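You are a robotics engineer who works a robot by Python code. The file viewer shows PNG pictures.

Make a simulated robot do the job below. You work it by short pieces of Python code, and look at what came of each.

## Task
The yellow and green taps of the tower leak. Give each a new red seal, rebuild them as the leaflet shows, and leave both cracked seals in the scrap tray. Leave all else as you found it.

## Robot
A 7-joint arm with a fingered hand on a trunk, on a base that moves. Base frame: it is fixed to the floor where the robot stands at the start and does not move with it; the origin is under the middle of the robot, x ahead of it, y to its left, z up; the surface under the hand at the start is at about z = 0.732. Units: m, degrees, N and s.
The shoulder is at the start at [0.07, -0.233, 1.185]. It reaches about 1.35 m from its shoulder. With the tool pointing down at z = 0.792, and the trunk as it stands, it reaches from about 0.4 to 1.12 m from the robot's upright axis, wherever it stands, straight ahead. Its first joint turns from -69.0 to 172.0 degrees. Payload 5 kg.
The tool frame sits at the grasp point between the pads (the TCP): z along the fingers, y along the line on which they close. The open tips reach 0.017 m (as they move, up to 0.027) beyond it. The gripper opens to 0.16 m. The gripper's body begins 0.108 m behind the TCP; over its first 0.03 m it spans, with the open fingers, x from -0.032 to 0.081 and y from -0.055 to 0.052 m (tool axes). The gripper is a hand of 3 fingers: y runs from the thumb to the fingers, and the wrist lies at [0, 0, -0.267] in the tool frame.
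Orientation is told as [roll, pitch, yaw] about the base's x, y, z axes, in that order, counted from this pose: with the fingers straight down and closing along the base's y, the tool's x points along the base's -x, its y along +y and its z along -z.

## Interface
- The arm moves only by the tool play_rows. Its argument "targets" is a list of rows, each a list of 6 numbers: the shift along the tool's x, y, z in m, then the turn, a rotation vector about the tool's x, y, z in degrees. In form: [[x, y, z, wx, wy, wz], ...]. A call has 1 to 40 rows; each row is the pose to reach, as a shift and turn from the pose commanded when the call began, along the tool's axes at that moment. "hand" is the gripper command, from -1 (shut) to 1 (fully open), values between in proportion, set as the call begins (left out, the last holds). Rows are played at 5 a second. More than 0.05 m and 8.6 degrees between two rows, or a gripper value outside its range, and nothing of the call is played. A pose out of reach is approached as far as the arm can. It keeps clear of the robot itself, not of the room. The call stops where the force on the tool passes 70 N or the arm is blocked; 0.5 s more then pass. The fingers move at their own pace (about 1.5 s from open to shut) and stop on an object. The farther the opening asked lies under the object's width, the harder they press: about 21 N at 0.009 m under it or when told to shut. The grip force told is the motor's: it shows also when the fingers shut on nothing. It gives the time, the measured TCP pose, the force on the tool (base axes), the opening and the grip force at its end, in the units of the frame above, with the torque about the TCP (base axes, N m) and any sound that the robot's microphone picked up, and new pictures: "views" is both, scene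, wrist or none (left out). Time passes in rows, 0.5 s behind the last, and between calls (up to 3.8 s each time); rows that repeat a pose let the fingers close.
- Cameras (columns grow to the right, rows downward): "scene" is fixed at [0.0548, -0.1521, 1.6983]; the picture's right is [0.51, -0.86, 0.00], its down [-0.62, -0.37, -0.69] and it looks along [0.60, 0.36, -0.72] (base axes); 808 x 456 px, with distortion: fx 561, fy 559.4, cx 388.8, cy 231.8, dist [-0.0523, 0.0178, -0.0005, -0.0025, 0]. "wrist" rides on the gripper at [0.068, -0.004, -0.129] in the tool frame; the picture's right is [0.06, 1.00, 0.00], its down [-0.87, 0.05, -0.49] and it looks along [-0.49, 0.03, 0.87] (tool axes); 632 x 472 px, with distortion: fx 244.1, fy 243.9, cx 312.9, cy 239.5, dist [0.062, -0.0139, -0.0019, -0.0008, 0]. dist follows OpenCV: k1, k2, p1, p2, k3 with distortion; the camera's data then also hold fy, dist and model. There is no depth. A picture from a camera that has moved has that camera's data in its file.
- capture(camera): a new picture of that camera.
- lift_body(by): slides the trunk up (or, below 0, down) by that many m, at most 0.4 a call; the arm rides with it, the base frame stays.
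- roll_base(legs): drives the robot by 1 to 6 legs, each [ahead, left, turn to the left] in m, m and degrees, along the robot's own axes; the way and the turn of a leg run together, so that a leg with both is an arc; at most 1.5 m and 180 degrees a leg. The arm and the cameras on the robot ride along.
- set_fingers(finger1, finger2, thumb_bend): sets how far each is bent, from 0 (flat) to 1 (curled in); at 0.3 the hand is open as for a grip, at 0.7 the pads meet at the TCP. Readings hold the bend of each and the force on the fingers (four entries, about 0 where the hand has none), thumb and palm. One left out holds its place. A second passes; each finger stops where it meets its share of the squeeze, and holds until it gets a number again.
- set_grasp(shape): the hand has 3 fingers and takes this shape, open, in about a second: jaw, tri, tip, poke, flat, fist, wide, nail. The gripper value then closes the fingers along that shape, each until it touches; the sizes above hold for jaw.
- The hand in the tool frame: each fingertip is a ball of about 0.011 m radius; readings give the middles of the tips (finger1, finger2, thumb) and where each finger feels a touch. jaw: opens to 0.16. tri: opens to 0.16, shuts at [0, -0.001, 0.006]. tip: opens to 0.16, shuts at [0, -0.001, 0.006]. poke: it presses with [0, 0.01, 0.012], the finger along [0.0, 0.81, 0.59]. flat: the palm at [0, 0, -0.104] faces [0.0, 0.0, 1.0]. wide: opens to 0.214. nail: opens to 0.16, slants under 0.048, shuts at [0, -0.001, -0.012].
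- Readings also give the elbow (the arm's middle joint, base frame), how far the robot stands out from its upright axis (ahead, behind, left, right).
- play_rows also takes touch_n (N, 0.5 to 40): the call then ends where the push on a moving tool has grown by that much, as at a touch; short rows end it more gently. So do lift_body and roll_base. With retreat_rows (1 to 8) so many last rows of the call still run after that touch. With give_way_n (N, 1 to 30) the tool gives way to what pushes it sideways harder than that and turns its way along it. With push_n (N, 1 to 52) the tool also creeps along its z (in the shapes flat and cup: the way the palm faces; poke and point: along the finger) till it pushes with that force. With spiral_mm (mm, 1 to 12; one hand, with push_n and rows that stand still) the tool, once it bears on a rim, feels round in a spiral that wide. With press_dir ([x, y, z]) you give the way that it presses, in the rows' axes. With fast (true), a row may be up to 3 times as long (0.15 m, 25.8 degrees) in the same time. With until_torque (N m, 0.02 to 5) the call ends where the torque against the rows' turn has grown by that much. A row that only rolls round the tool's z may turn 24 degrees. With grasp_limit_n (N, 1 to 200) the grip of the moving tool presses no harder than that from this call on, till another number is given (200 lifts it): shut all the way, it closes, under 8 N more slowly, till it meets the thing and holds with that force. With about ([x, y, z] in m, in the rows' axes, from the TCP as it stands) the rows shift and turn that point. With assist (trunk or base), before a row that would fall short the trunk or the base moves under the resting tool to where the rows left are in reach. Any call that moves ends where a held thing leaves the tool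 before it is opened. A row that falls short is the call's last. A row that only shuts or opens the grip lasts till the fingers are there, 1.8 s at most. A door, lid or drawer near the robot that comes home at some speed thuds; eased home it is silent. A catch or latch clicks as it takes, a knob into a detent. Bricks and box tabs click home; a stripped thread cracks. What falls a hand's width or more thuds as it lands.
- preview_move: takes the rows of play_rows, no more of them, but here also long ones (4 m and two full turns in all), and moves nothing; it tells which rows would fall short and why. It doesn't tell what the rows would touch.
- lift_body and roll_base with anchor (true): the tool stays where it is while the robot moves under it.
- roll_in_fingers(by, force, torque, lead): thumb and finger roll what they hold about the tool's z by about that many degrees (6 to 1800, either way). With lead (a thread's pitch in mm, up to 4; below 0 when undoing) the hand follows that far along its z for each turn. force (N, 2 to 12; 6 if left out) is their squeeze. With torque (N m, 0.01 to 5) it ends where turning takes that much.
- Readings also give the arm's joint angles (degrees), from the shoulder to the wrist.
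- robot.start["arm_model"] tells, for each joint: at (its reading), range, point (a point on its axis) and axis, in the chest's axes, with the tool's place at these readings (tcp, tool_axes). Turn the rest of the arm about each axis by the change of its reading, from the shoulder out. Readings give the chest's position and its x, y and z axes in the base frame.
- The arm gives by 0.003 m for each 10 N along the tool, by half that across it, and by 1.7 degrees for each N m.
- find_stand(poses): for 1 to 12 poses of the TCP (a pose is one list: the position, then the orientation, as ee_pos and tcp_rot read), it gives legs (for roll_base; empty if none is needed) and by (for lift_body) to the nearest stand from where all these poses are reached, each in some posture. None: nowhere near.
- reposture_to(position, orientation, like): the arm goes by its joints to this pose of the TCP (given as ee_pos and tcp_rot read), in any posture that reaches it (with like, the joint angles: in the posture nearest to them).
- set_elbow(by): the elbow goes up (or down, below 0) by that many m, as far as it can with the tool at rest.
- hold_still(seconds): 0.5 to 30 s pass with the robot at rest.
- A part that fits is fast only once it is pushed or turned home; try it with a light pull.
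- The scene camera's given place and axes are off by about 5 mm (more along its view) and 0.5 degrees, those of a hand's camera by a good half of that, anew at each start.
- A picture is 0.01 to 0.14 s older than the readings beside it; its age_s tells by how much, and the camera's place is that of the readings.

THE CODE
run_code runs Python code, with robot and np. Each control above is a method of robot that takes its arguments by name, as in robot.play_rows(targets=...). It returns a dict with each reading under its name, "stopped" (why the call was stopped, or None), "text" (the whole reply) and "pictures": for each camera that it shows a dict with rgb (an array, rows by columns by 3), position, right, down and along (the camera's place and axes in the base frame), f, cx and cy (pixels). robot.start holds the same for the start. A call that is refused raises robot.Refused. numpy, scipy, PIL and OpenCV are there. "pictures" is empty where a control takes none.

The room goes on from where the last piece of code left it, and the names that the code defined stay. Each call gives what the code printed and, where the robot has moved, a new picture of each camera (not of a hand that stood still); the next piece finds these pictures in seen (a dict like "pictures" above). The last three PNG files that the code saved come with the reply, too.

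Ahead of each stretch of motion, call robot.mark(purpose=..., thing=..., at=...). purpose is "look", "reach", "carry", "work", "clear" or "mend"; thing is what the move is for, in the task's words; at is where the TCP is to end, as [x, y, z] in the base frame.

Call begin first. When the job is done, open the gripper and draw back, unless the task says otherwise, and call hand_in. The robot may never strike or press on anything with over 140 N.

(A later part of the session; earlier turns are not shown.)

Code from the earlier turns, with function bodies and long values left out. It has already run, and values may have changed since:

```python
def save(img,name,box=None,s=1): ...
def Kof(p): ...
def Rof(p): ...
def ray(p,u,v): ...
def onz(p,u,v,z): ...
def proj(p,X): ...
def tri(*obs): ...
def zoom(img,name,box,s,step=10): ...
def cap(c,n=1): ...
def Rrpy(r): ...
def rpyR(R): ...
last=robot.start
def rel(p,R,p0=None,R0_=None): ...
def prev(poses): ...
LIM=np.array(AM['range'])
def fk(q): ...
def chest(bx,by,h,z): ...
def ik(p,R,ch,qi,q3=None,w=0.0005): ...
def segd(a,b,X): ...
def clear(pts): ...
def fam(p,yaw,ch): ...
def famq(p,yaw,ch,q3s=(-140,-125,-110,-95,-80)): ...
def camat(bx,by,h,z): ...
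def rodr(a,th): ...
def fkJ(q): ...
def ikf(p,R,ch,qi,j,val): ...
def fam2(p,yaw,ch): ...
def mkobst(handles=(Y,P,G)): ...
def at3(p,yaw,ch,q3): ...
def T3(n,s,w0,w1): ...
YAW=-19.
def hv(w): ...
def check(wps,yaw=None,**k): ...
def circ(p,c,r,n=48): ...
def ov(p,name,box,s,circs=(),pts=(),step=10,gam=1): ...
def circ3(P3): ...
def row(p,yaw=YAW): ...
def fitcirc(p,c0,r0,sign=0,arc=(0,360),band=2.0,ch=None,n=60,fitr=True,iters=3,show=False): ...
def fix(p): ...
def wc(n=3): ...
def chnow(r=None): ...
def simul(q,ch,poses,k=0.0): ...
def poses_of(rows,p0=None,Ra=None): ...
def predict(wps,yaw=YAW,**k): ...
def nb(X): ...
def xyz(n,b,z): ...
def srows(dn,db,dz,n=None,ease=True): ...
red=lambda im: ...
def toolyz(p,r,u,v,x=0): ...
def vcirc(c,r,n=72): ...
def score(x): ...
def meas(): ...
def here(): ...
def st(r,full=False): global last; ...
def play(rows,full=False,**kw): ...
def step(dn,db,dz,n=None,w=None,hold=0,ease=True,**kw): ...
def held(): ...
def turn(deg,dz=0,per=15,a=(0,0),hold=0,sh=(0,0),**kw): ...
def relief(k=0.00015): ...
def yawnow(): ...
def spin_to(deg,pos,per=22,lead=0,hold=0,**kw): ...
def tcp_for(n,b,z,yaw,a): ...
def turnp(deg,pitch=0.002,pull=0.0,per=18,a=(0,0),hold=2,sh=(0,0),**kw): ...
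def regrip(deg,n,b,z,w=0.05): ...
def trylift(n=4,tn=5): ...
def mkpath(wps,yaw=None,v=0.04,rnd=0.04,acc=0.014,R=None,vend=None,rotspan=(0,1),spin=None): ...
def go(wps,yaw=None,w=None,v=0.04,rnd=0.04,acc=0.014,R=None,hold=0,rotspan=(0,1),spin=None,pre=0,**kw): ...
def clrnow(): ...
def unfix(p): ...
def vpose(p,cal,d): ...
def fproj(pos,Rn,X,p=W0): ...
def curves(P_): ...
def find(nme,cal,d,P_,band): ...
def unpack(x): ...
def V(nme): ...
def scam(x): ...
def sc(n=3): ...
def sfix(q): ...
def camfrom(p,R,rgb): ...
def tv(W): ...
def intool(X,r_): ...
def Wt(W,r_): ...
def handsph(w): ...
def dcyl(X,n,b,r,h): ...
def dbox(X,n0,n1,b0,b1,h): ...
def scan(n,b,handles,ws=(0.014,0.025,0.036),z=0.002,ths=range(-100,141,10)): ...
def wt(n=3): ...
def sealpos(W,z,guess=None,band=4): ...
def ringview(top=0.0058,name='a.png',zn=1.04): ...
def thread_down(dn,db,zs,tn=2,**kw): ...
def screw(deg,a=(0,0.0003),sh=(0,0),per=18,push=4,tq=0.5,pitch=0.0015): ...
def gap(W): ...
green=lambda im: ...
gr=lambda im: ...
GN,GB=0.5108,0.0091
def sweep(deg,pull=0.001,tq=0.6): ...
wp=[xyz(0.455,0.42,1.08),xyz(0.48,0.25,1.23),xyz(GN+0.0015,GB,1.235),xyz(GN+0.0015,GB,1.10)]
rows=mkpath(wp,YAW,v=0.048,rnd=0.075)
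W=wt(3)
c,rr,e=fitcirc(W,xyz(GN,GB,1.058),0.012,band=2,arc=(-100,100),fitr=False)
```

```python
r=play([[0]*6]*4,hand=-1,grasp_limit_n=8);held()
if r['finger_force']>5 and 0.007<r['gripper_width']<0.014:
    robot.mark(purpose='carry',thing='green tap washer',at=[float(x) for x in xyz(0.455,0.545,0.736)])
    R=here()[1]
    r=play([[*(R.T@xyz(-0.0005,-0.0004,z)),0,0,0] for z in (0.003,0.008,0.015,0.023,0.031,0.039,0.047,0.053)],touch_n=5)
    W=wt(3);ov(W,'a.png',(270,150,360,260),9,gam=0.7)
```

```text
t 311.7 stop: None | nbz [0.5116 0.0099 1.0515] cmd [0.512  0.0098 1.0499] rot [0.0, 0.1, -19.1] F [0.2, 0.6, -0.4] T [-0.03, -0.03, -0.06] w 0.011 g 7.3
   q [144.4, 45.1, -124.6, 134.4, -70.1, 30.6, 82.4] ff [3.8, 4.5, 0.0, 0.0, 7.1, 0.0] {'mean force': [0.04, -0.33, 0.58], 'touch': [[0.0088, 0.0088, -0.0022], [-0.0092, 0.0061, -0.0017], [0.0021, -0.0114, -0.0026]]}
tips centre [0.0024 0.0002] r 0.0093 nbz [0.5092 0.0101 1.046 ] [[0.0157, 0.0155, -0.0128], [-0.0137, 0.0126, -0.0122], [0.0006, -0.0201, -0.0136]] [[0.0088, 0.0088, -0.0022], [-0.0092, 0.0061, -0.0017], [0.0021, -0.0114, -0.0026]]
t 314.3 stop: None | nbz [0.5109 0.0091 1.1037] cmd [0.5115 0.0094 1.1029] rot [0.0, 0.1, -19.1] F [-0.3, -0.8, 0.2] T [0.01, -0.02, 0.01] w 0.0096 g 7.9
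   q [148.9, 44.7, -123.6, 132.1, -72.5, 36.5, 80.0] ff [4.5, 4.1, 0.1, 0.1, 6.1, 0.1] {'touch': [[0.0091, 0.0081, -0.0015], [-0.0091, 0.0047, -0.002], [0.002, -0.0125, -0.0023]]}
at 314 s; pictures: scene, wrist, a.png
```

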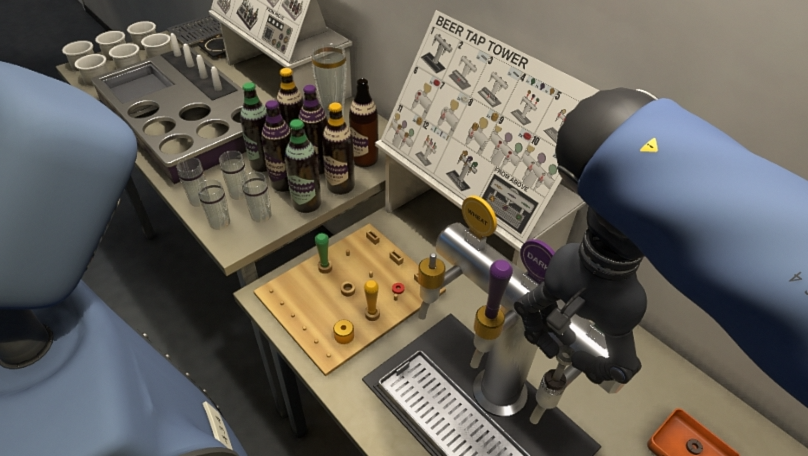

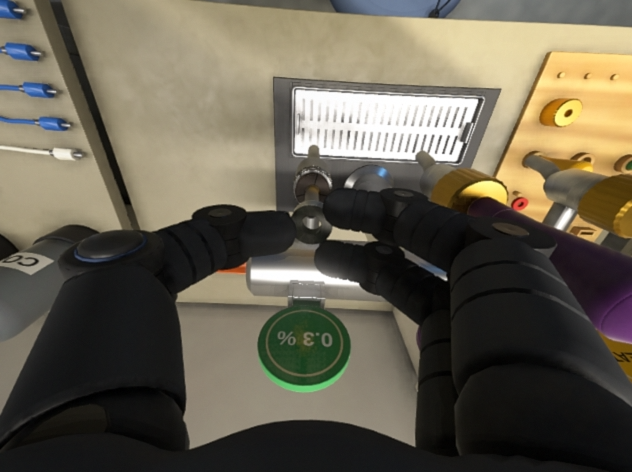

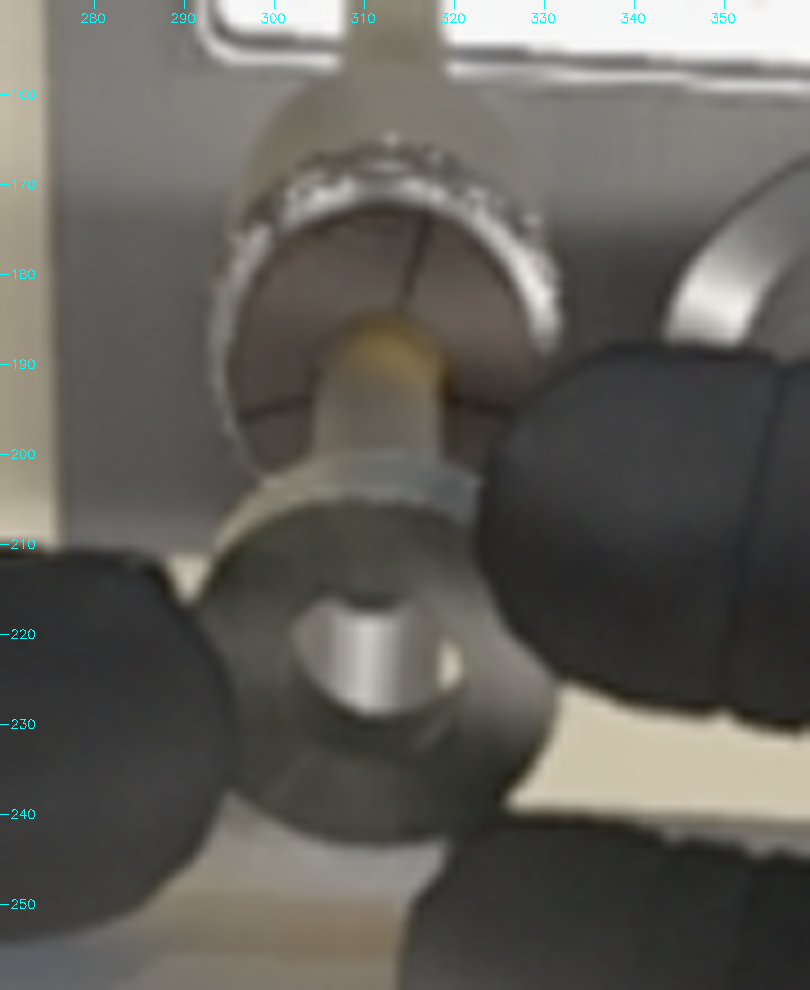

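```python
wp=[xyz(0.511,0.0094,1.228),xyz(0.485,0.25,1.222),xyz(0.455,0.545,0.98),xyz(0.455,0.545,0.746)]
rows=mkpath(wp,YAW,v=0.048,rnd=0.075)
print([tuple(nb(q[0])[1:].round(3)) for q in poses_of(rows)])
o=simul(last['joint angles'],chnow(),poses_of(rows));mc=min(clear(x[1]) for x in o);print(o[-1][0].round(),mc)
if mc>0.09:
    r=play(rows)
    if not r['stopped']:
        r=thread_down(0,0,[0.002,0.004,0.006,0.008,0.0095,0.011,0.0125,0.014],tn=2.5)
        W=wt(3);ov(W,'a.png',(270,170,360,270),9,gam=0.7)
```

```text
[(np.float64(0.009), np.float64(1.112)), (np.float64(0.009), np.float64(1.136)), (np.float64(0.011), np.float64(1.173)), (np.float64(0.033), np.float64(1.213)), (np.float64(0.077), np.float64(1.226)), (np.float64(0.124), np.float64(1.225)), (np.float64(0.171), np.float64(1.224)), (np.float64(0.217), np.float64(1.219)), (np.float64(0.261), np.float64(1.204)), (np.float64(0.301), np.float64(1.18)), (np.float64(0.338), np.float64(1.15)), (np.float64(0.374), np.float64(1.12)), (np.float64(0.41), np.float64(1.091)), (np.float64(0.446), np.float64(1.061)), (np.float64(0.483), np.float64(1.031)), (np.float64(0.516), np.float64(0.998)), (np.float64(0.537), np.float64(0.956)), (np.float64(0.545), np.float64(0.91)), (np.float64(0.545), np.float64(0.863)), (np.float64(0.545), np.float64(0.816)), (np.float64(0.545), np.float64(0.779)), (np.float64(0.545), np.float64(0.756)), (np.float64(0.545), np.float64(0.746))]
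[ 113.  -18. -119.  107.  -49.   11.  123.] 0.17711945576290797
t 320.0 stop: None | nbz [0.4529 0.5425 0.7454] cmd [0.455 0.545 0.746] rot [-0.1, 0.1, -19.1] F [0.2, -0.1, 0.9] T [0.05, -0.01, 0.02] w 0.0095 g 7.9
   q [110.7, -16.6, -117.0, 108.2, -53.1, 9.2, 122.3] ff [5.0, 5.0, 0.0, 0.0, 6.3, 0.1] {'touch': [[0.0082, 0.0081, -0.0023], [-0.0096, 0.0045, -0.0021], [0.0027, -0.0118, -0.0005]]}
t 322.1 stop: stopped in row 8: the force on the tool changed by as much as was asked; the commanded pose now lies on the row's line, as far along as the tool got | nbz [0.4547 0.5449 0.7344] cmd [0.455  0.545  0.7344] rot [-0.1, 0.1, -19.1] F [0.4, -1.0, 0.2] T [-0.01, 0.04, -0.04] w 0.0095 g 7.7
   q [107.5, -15.9, -115.7, 107.3, -56.4, 7.6, 120.8] ff [5.9, 4.9, 0.1, 0.1, 7.3, 0.0] {'touch': [[0.0088, 0.008, -0.0018], [-0.009, 0.0064, -0.0019], [0.0019, -0.0115, -0.0021]]}
at 322 s; pictures: scene, wrist, a.png
```

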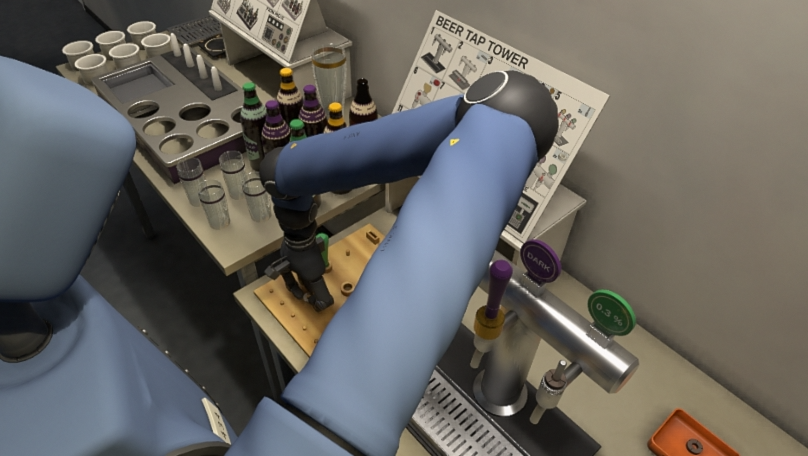

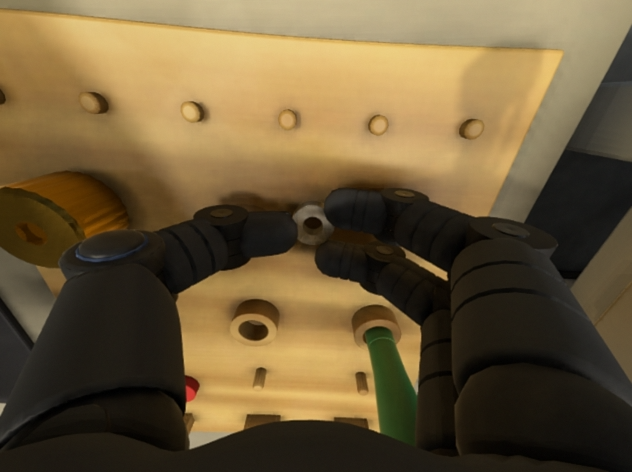

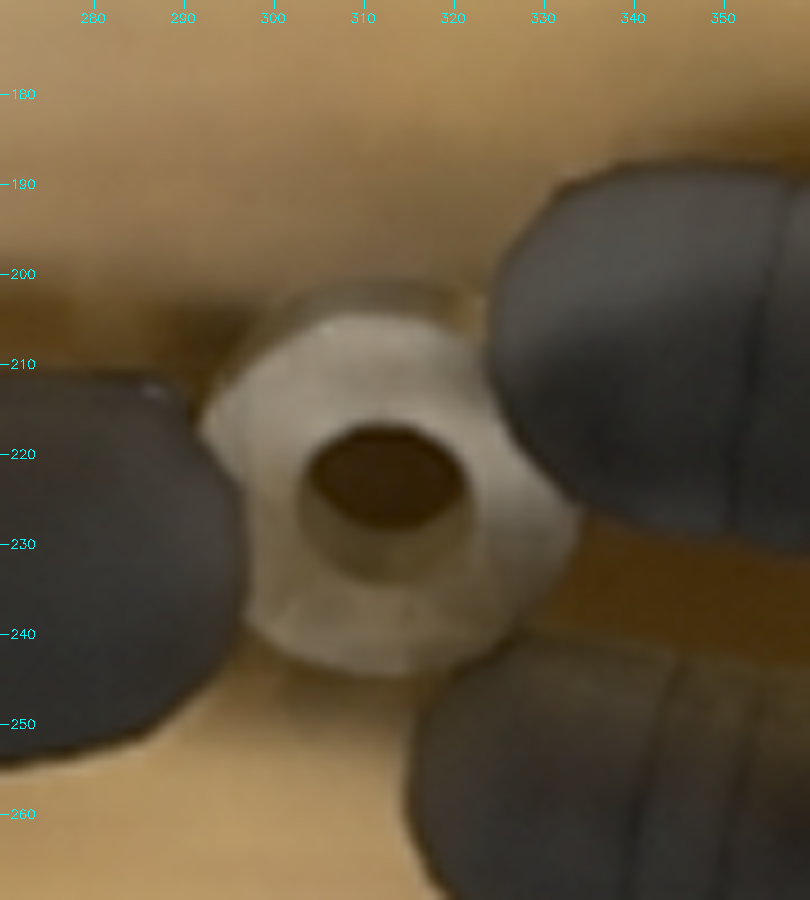

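```python
WAS2=nb(meas()[0]).copy()
robot.mark(purpose='clear',thing='green tap washer',at=[float(x) for x in xyz(0.455,0.545,0.80)])
play([[0]*6]*2,hand=hv(0.037))
Ww=wt(3);c,rr,e=fitcirc(Ww,xyz(0.4545,0.545,0.742),0.012,band=2,fitr=False);WAS2=nb(c).copy();print('washer',WAS2,e)
robot.mark(purpose='reach',thing='cracked seal of the green tap',at=[float(x) for x in xyz(GN,GB,1.0416)])
wp=[xyz(0.455,0.545,0.98),xyz(0.485,0.25,1.222),xyz(GN+0.0012,GB,1.23),xyz(GN+0.0012,GB+0.0003,1.065)]
rows=mkpath(wp,YAW,v=0.048,rnd=0.07)
r=play(rows+[rows[-1]])
W=wt(3)
ov(W,'a.png',(270,160,360,260),9,[(xyz(GN,GB,1.048),0.0135),(xyz(GN,GB,1.088),0.005),(xyz(GN,GB,1.040),0.016)],gam=0.7)
```

```text
t 323.7 stop: None | nbz [0.4548 0.545  0.7343] cmd [0.455  0.545  0.7344] rot [-0.1, 0.1, -19.1] F [-1.1, -0.1, -0.5] T [0.0, -0.01, -0.01] w 0.036 g 0.1
   q [107.5, -15.9, -115.7, 107.3, -56.4, 7.5, 120.8] ff [0.0, 0.0, 0.0, 0.0, 0.0, 0.0] {'mean force': [0.11, 0.06, 0.17]}
washer [0.4535 0.5454 0.742 ] 0.09729489352422314
t 329.7 stop: None | nbz [0.5106 0.0071 1.0667] cmd [0.512  0.0094 1.065 ] rot [0.0, 0.1, -19.1] F [-0.1, 0.8, -0.3] T [-0.01, 0.02, 0.04] w 0.036 g 0.0
   q [145.3, 45.5, -123.5, 133.8, -71.5, 32.3, 81.5] ff [0.0, 0.1, 0.0, 0.1, 0.1, 0.0]
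at 330 s; pictures: scene, wrist, a.png
```

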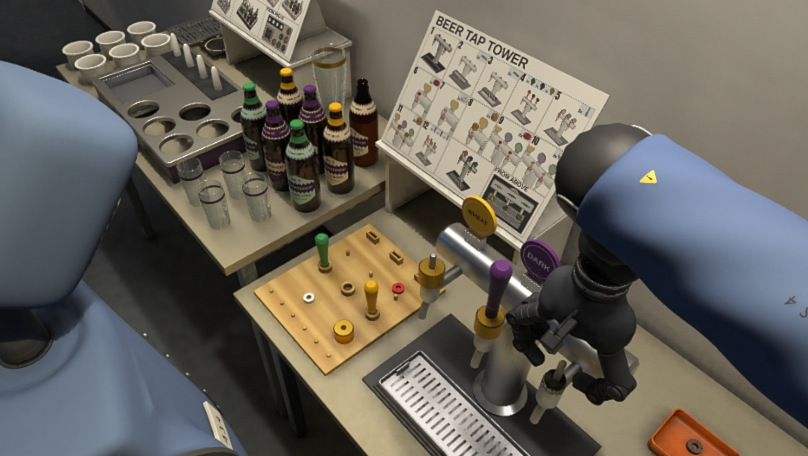

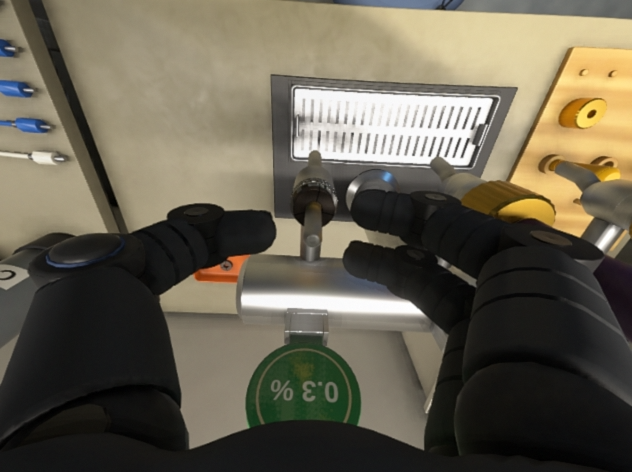

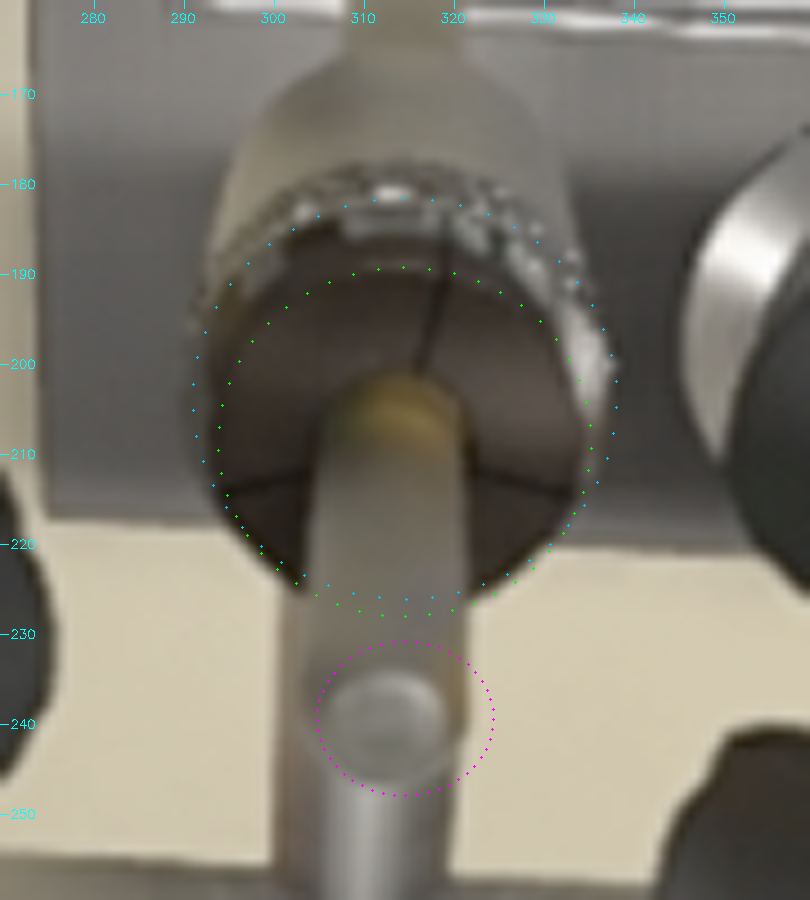

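```python
r=step(0.0002,0.0011,-0.0243,n=4,hold=1)
W=wt(3)
ov(W,'a.png',(265,185,365,285),9,[(xyz(GN,0.0086,1.048),0.0135),(xyz(GN,0.0086,1.088),0.005),(xyz(GN,0.0086,1.040),0.016)],gam=0.7)
```

```text
t 331.0 stop: None | nbz [0.5104 0.01   1.043 ] cmd [0.5122 0.0105 1.0407] rot [-0.1, 0.1, -19.1] F [-0.1, -0.4, -0.7] T [-0.02, 0.0, 0.01] w 0.036 g 0.0
   q [143.4, 45.3, -124.4, 134.8, -70.1, 29.5, 82.7] ff [0.0, 0.1, 0.1, 0.0, 0.0, 0.0]
at 331 s; pictures: scene, wrist, a.png
```

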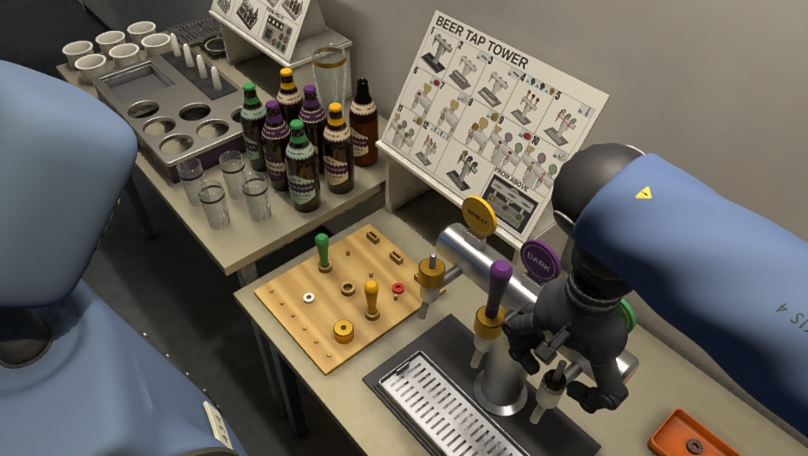

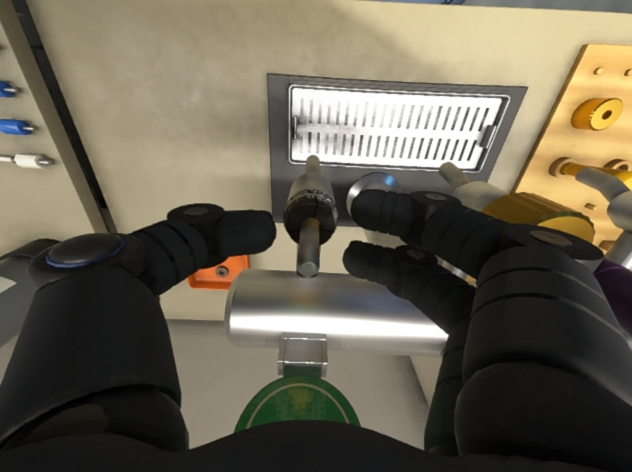

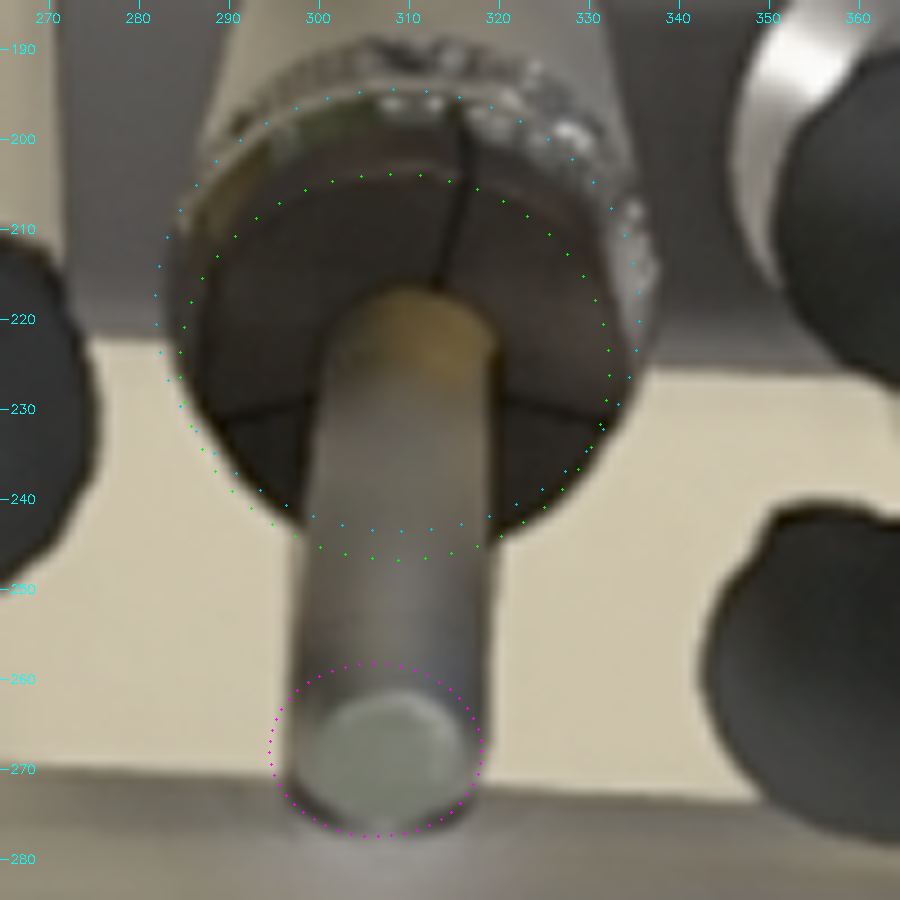

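```python
r=play([[0]*6]*4,hand=-1,grasp_limit_n=8);held()
if r['finger_force']>5 and 0.010<r['gripper_width']<0.018:
    robot.mark(purpose='carry',thing='cracked seal of the green tap',at=[float(x) for x in xyz(0.762,-0.181,0.7445)])
    R=here()[1]
    r=play([[*(R.T@xyz(-0.0003,-0.0006,z)),0,0,0] for z in (0.003,0.008,0.015,0.023,0.031,0.039,0.047,0.055,0.06)],touch_n=5)
    W=wt(3);ov(W,'a.png',(270,150,360,260),9,gam=0.7)
```

```text
t 332.8 stop: None | nbz [0.5105 0.0097 1.0429] cmd [0.5122 0.0105 1.0407] rot [0.0, 0.1, -19.1] F [-0.4, -0.5, 0.8] T [0.02, -0.03, -0.02] w 0.0136 g 6.1
   q [143.4, 45.4, -124.4, 134.8, -70.1, 29.5, 82.7] ff [2.6, 3.8, 0.1, 0.1, 5.9, 0.0] {'mean force': [-0.08, -0.19, 0.46], 'touch': [[0.0094, 0.0088, -0.0022], [-0.0092, 0.0101, -0.0011], [0.0011, -0.0142, -0.0037]]}
tips centre [-0.0005  0.0001] r 0.0110 nbz [0.511  0.0098 1.0374] [[0.0152, 0.0155, -0.0119], [-0.0153, 0.0164, -0.0108], [-0.0003, -0.0219, -0.0128]] [[0.0094, 0.0088, -0.0022], [-0.0092, 0.0101, -0.0011], [0.0011, -0.0142, -0.0037]]
t 335.7 stop: None | nbz [0.5109 0.0102 1.1021] cmd [0.5119 0.0099 1.1007] rot [0.0, 0.1, -19.1] F [0.7, -0.5, -0.8] T [0.0, -0.01, 0.0] w 0.0136 g 5.6
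   q [147.9, 45.0, -122.4, 132.0, -73.3, 36.2, 80.0] ff [4.0, 4.8, 0.0, 0.0, 5.8, 0.0] {'touch': [[0.0091, 0.0088, -0.0016], [-0.0094, 0.0093, -0.0008], [0.0016, -0.0141, -0.0025]]}
at 336 s; pictures: scene, wrist, a.png
```

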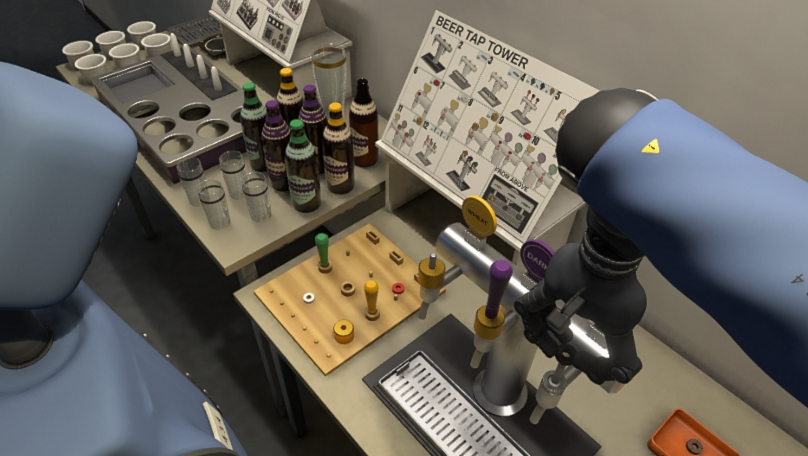

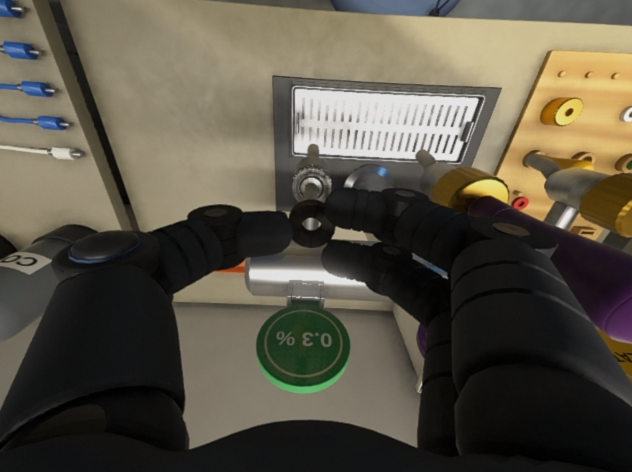

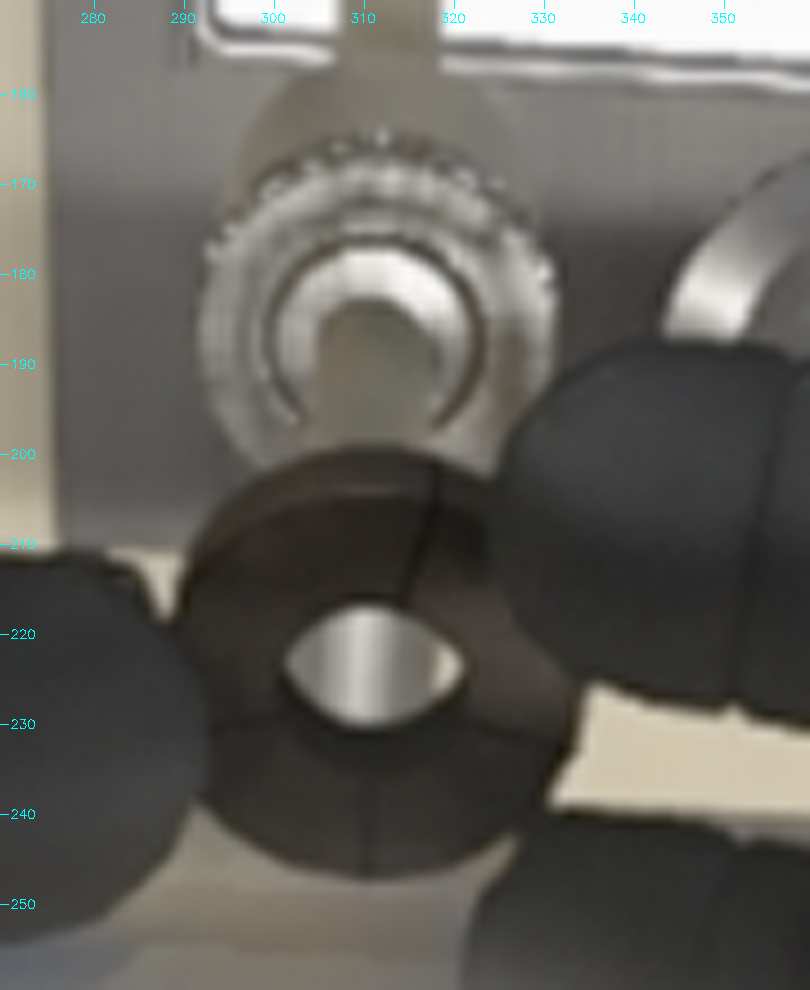

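```python
S=sc(3)
zoom(S['rgb'],'b.png',(640,400,760,456),8)
print(nb(onz(S,694.5,446,0.743)))
wp=[xyz(0.515,-0.175,1.115),xyz(0.72,-0.185,1.0),xyz(0.759,-0.181,0.88),xyz(0.759,-0.181,0.765)]
rows=mkpath(wp,YAW,v=0.046,rnd=0.07)
for q in poses_of(rows): print(nb(q[0]))
predict(wp,v=0.046,rnd=0.07)
print(robot.preview_move(targets=rows)['text'])
```

```text
[ 0.7838 -0.1796  0.743 ]
[0.5121 0.0004 1.1014]
[ 0.5124 -0.0226  1.1032]
[ 0.5131 -0.0591  1.106 ]
[ 0.5138 -0.1036  1.1095]
[ 0.5225 -0.1469  1.1083]
[ 0.5531 -0.1737  1.0933]
[ 0.5918 -0.1787  1.0719]
[ 0.6306 -0.1806  1.0501]
[ 0.6694 -0.1825  1.0282]
[ 0.7042 -0.1837  1.0005]
[ 0.7296 -0.1836  0.964 ]
[ 0.7448 -0.1825  0.9222]
[ 0.7542 -0.1815  0.8786]
[ 0.7586 -0.181   0.8342]
[ 0.759  -0.181   0.7976]
[ 0.759  -0.181   0.7745]
[ 0.759 -0.181  0.765]
pred q [ 115.   45. -139.   96.  -58.   14.   47.] elbow [ 0.2889 -0.4828  1.3304] min clr 0.206 end clr 0.206 q range [ 115.   45. -139.   96.  -85.   14.   46.] [ 154.   57. -123.  131.  -58.   36.   78.]
every row is in reach
fingertips at the last pose, as now bent (base frame): [[0.651, -0.395, 0.778], [0.679, -0.404, 0.778], [0.653, -0.436, 0.78]]
at 336 s; pictures: scene, wrist, b.png
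```

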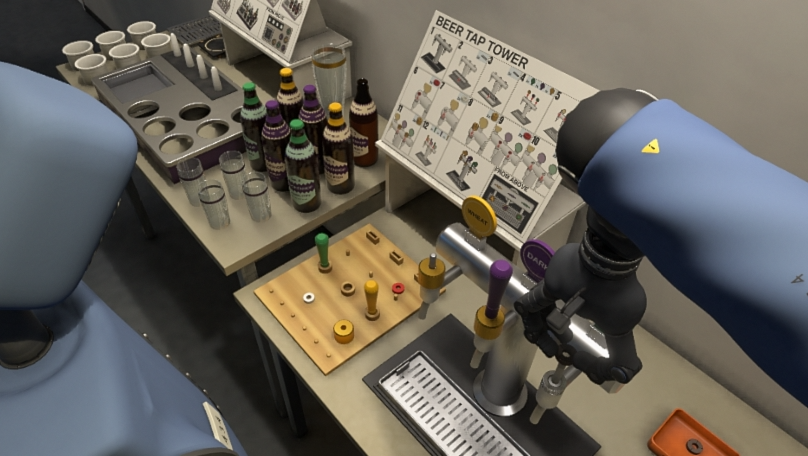

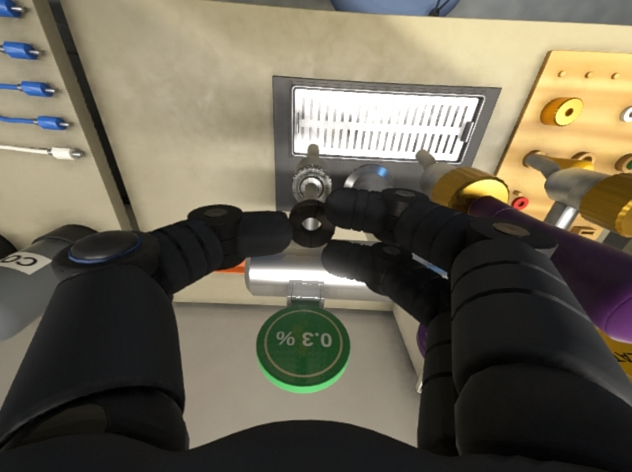

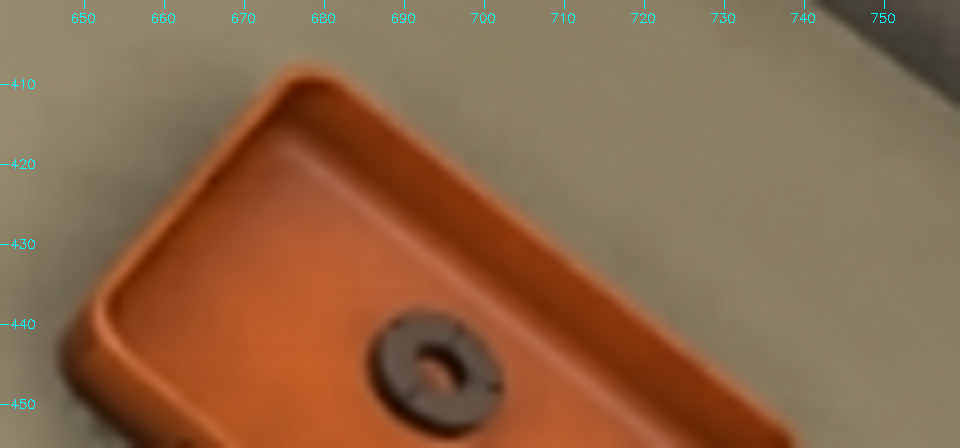

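```python
wp=[xyz(0.515,-0.18,1.115),xyz(0.72,-0.185,1.0),xyz(0.759,-0.181,0.88),xyz(0.759,-0.181,0.772)]
r=go(wp,YAW,v=0.046,rnd=0.07)
W=wt(3)
ov(W,'a.png',(180,110,440,330),4,[(xyz(0.79,-0.181,0.743),0.0135),(xyz(0.759,-0.181,0.736),0.0135)],[xyz(0.726,-0.115,0.744),xyz(0.726,-0.247,0.744),xyz(0.828,-0.115,0.744),xyz(0.828,-0.247,0.744)],step=20,gam=0.7)
```

```text
t 339.6 stop: None | nbz [ 0.7562 -0.182   0.7727] cmd [ 0.759 -0.181  0.772] rot [0.0, 0.1, -19.1] F [-0.3, -0.3, 0.3] T [-0.02, 0.0, 0.03] w 0.0129 g 6.0
   q [108.8, 49.6, -125.4, 96.3, -68.2, 9.4, 44.0] ff [5.0, 5.1, 0.1, 0.0, 5.5, 0.0] {'touch': [[0.0088, 0.0079, -0.0021], [-0.0089, 0.0091, -0.0014], [0.0009, -0.0136, -0.0021]]}
at 340 s; pictures: scene, wrist, a.png
```

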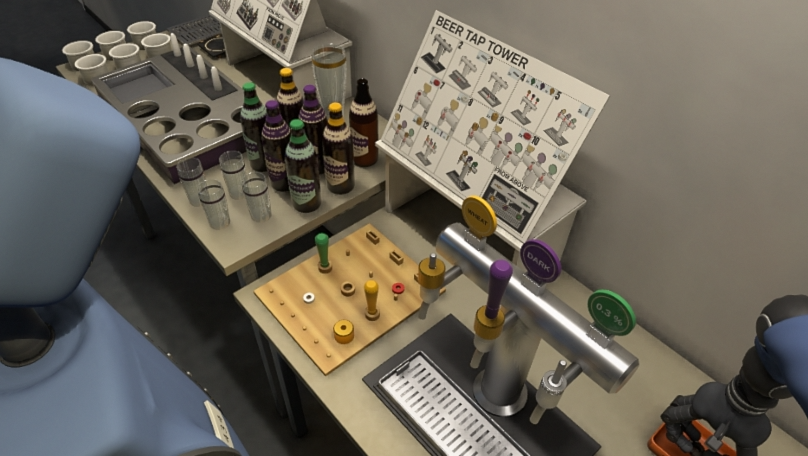

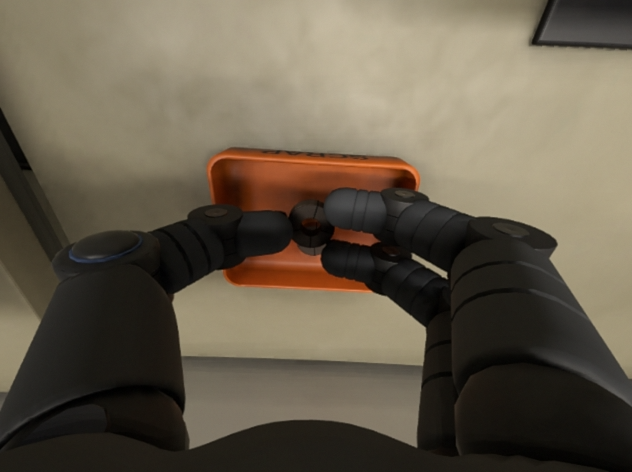

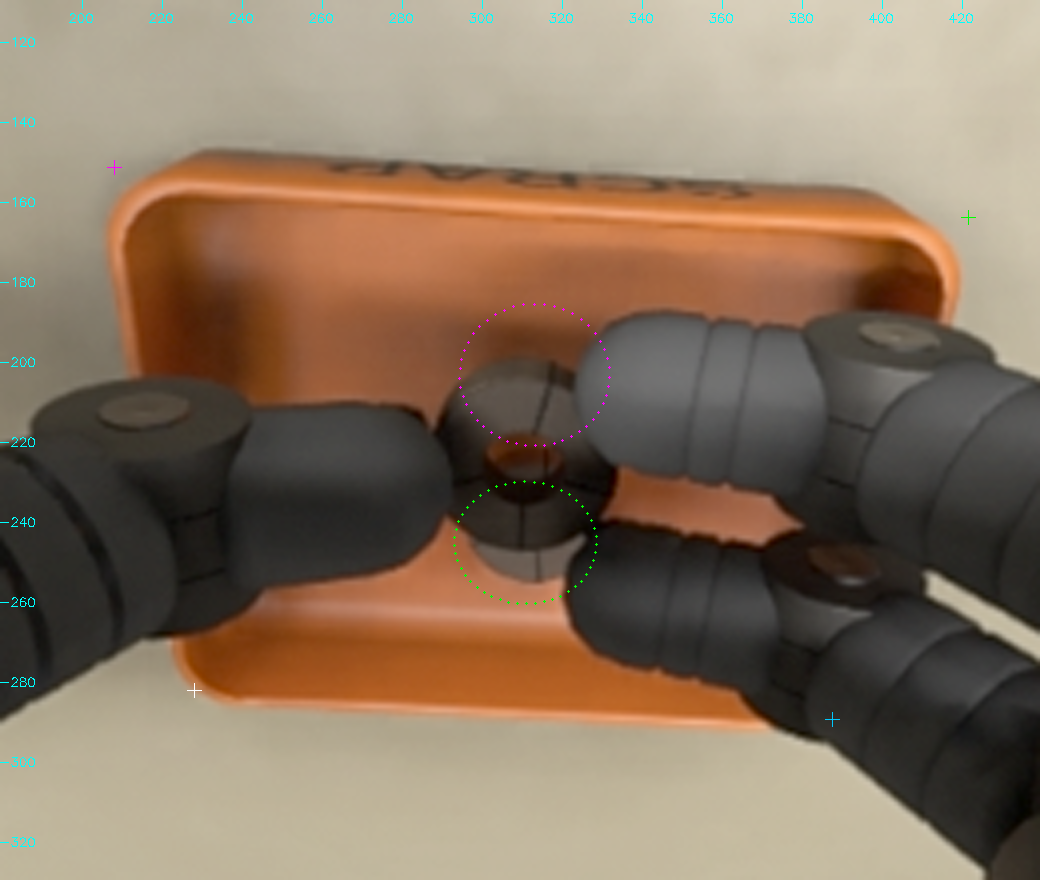

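```python
r=thread_down(0.001,0.0005,[0.004,0.009,0.014,0.019,0.023,0.026,0.028],tn=2.5)
W=wt(2)
ov(W,'a.png',(180,110,440,330),4,step=20,gam=0.7)
```

```text
t 341.4 stop: None | nbz [ 0.759  -0.1818  0.7449] cmd [ 0.76   -0.1805  0.744 ] rot [0.0, 0.1, -19.1] F [-0.6, -0.1, 0.3] T [-0.04, 0.0, -0.02] w 0.0129 g 5.1
   q [106.3, 49.0, -125.3, 95.0, -66.6, 8.3, 43.7] ff [5.0, 4.9, 0.0, 0.0, 5.6, 0.0] {'touch': [[0.0088, 0.008, -0.0024], [-0.0089, 0.0092, -0.0011], [-0.0006, -0.0144, -0.0022]]}
at 341 s; pictures: scene, wrist, a.png
```

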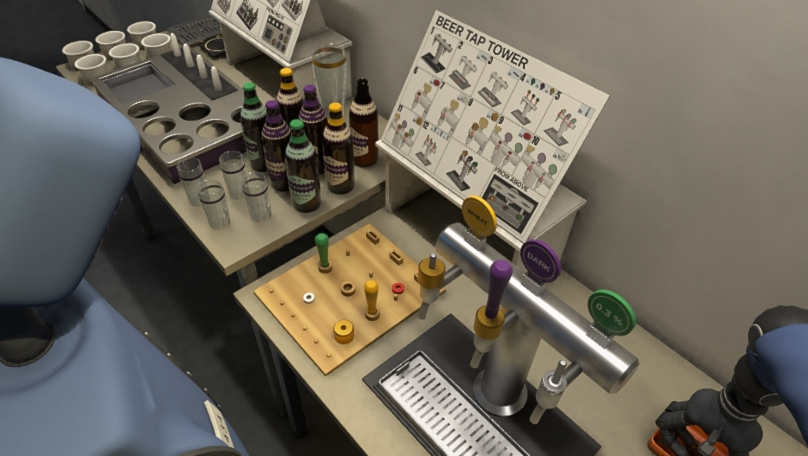

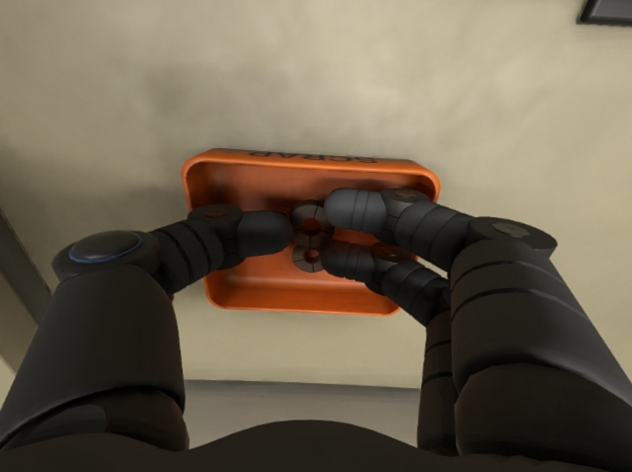

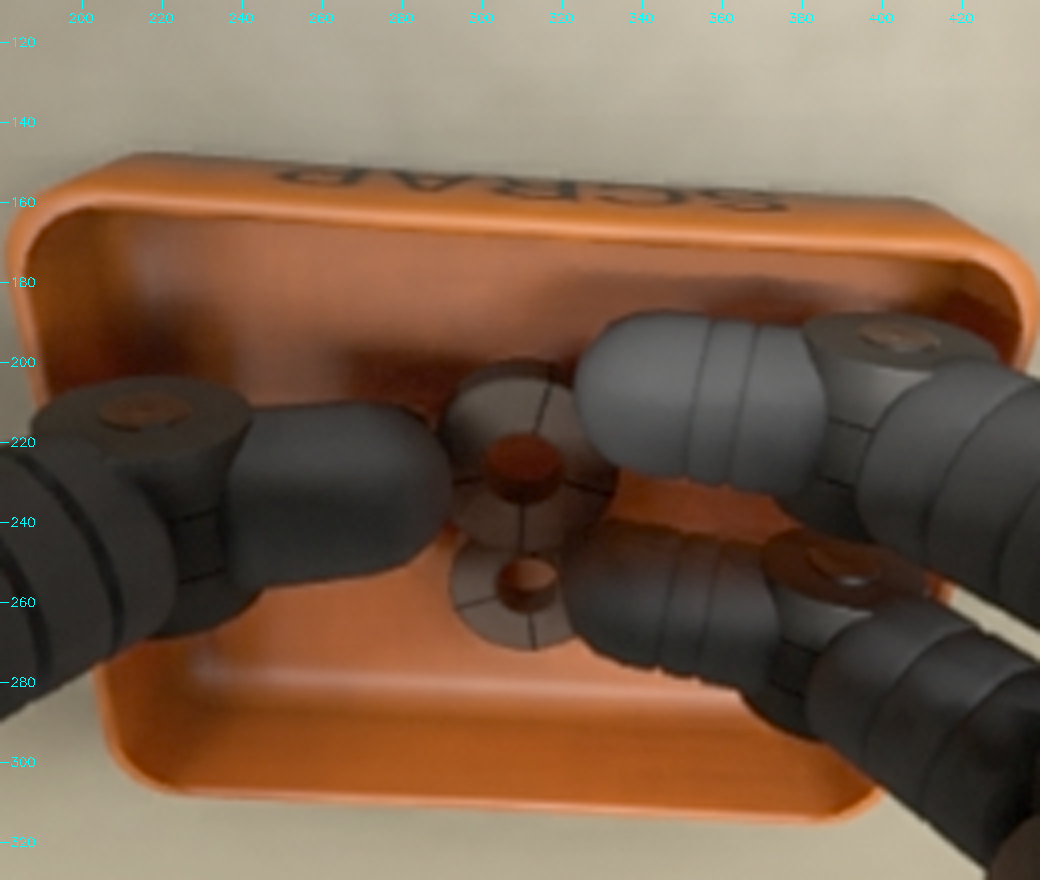

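```python
robot.mark(purpose='clear',thing='cracked seal of the green tap',at=[float(x) for x in xyz(0.759,-0.181,0.90)])
r=play([[0]*6]*2,hand=hv(0.026));print(r.get('heard'))
W=wt(2);ov(W,'a.png',(180,110,440,330),4,step=20,gam=0.7)
print(LIM)
```

```text
t 342.8 stop: None | nbz [ 0.7591 -0.1817  0.745 ] cmd [ 0.76   -0.1805  0.744 ] rot [0.0, 0.1, -19.1] F [0.0, -0.4, -0.1] T [0.02, -0.01, -0.03] w 0.0243 g 0.0
   q [106.3, 49.0, -125.3, 95.0, -66.5, 8.2, 43.7] ff [0.0, 0.0, 0.0, 0.0, 0.1, 0.0] {'mean force': [-0.15, -0.13, -0.24]}
None
[[ -66.  170.]
 [ -23.  147.]
 [-147.  147.]
 [   2.  144.]
 [ -84.   84.]
 [-115.  115.]
 [-172.  172.]]
at 343 s; pictures: scene, wrist, a.png
```

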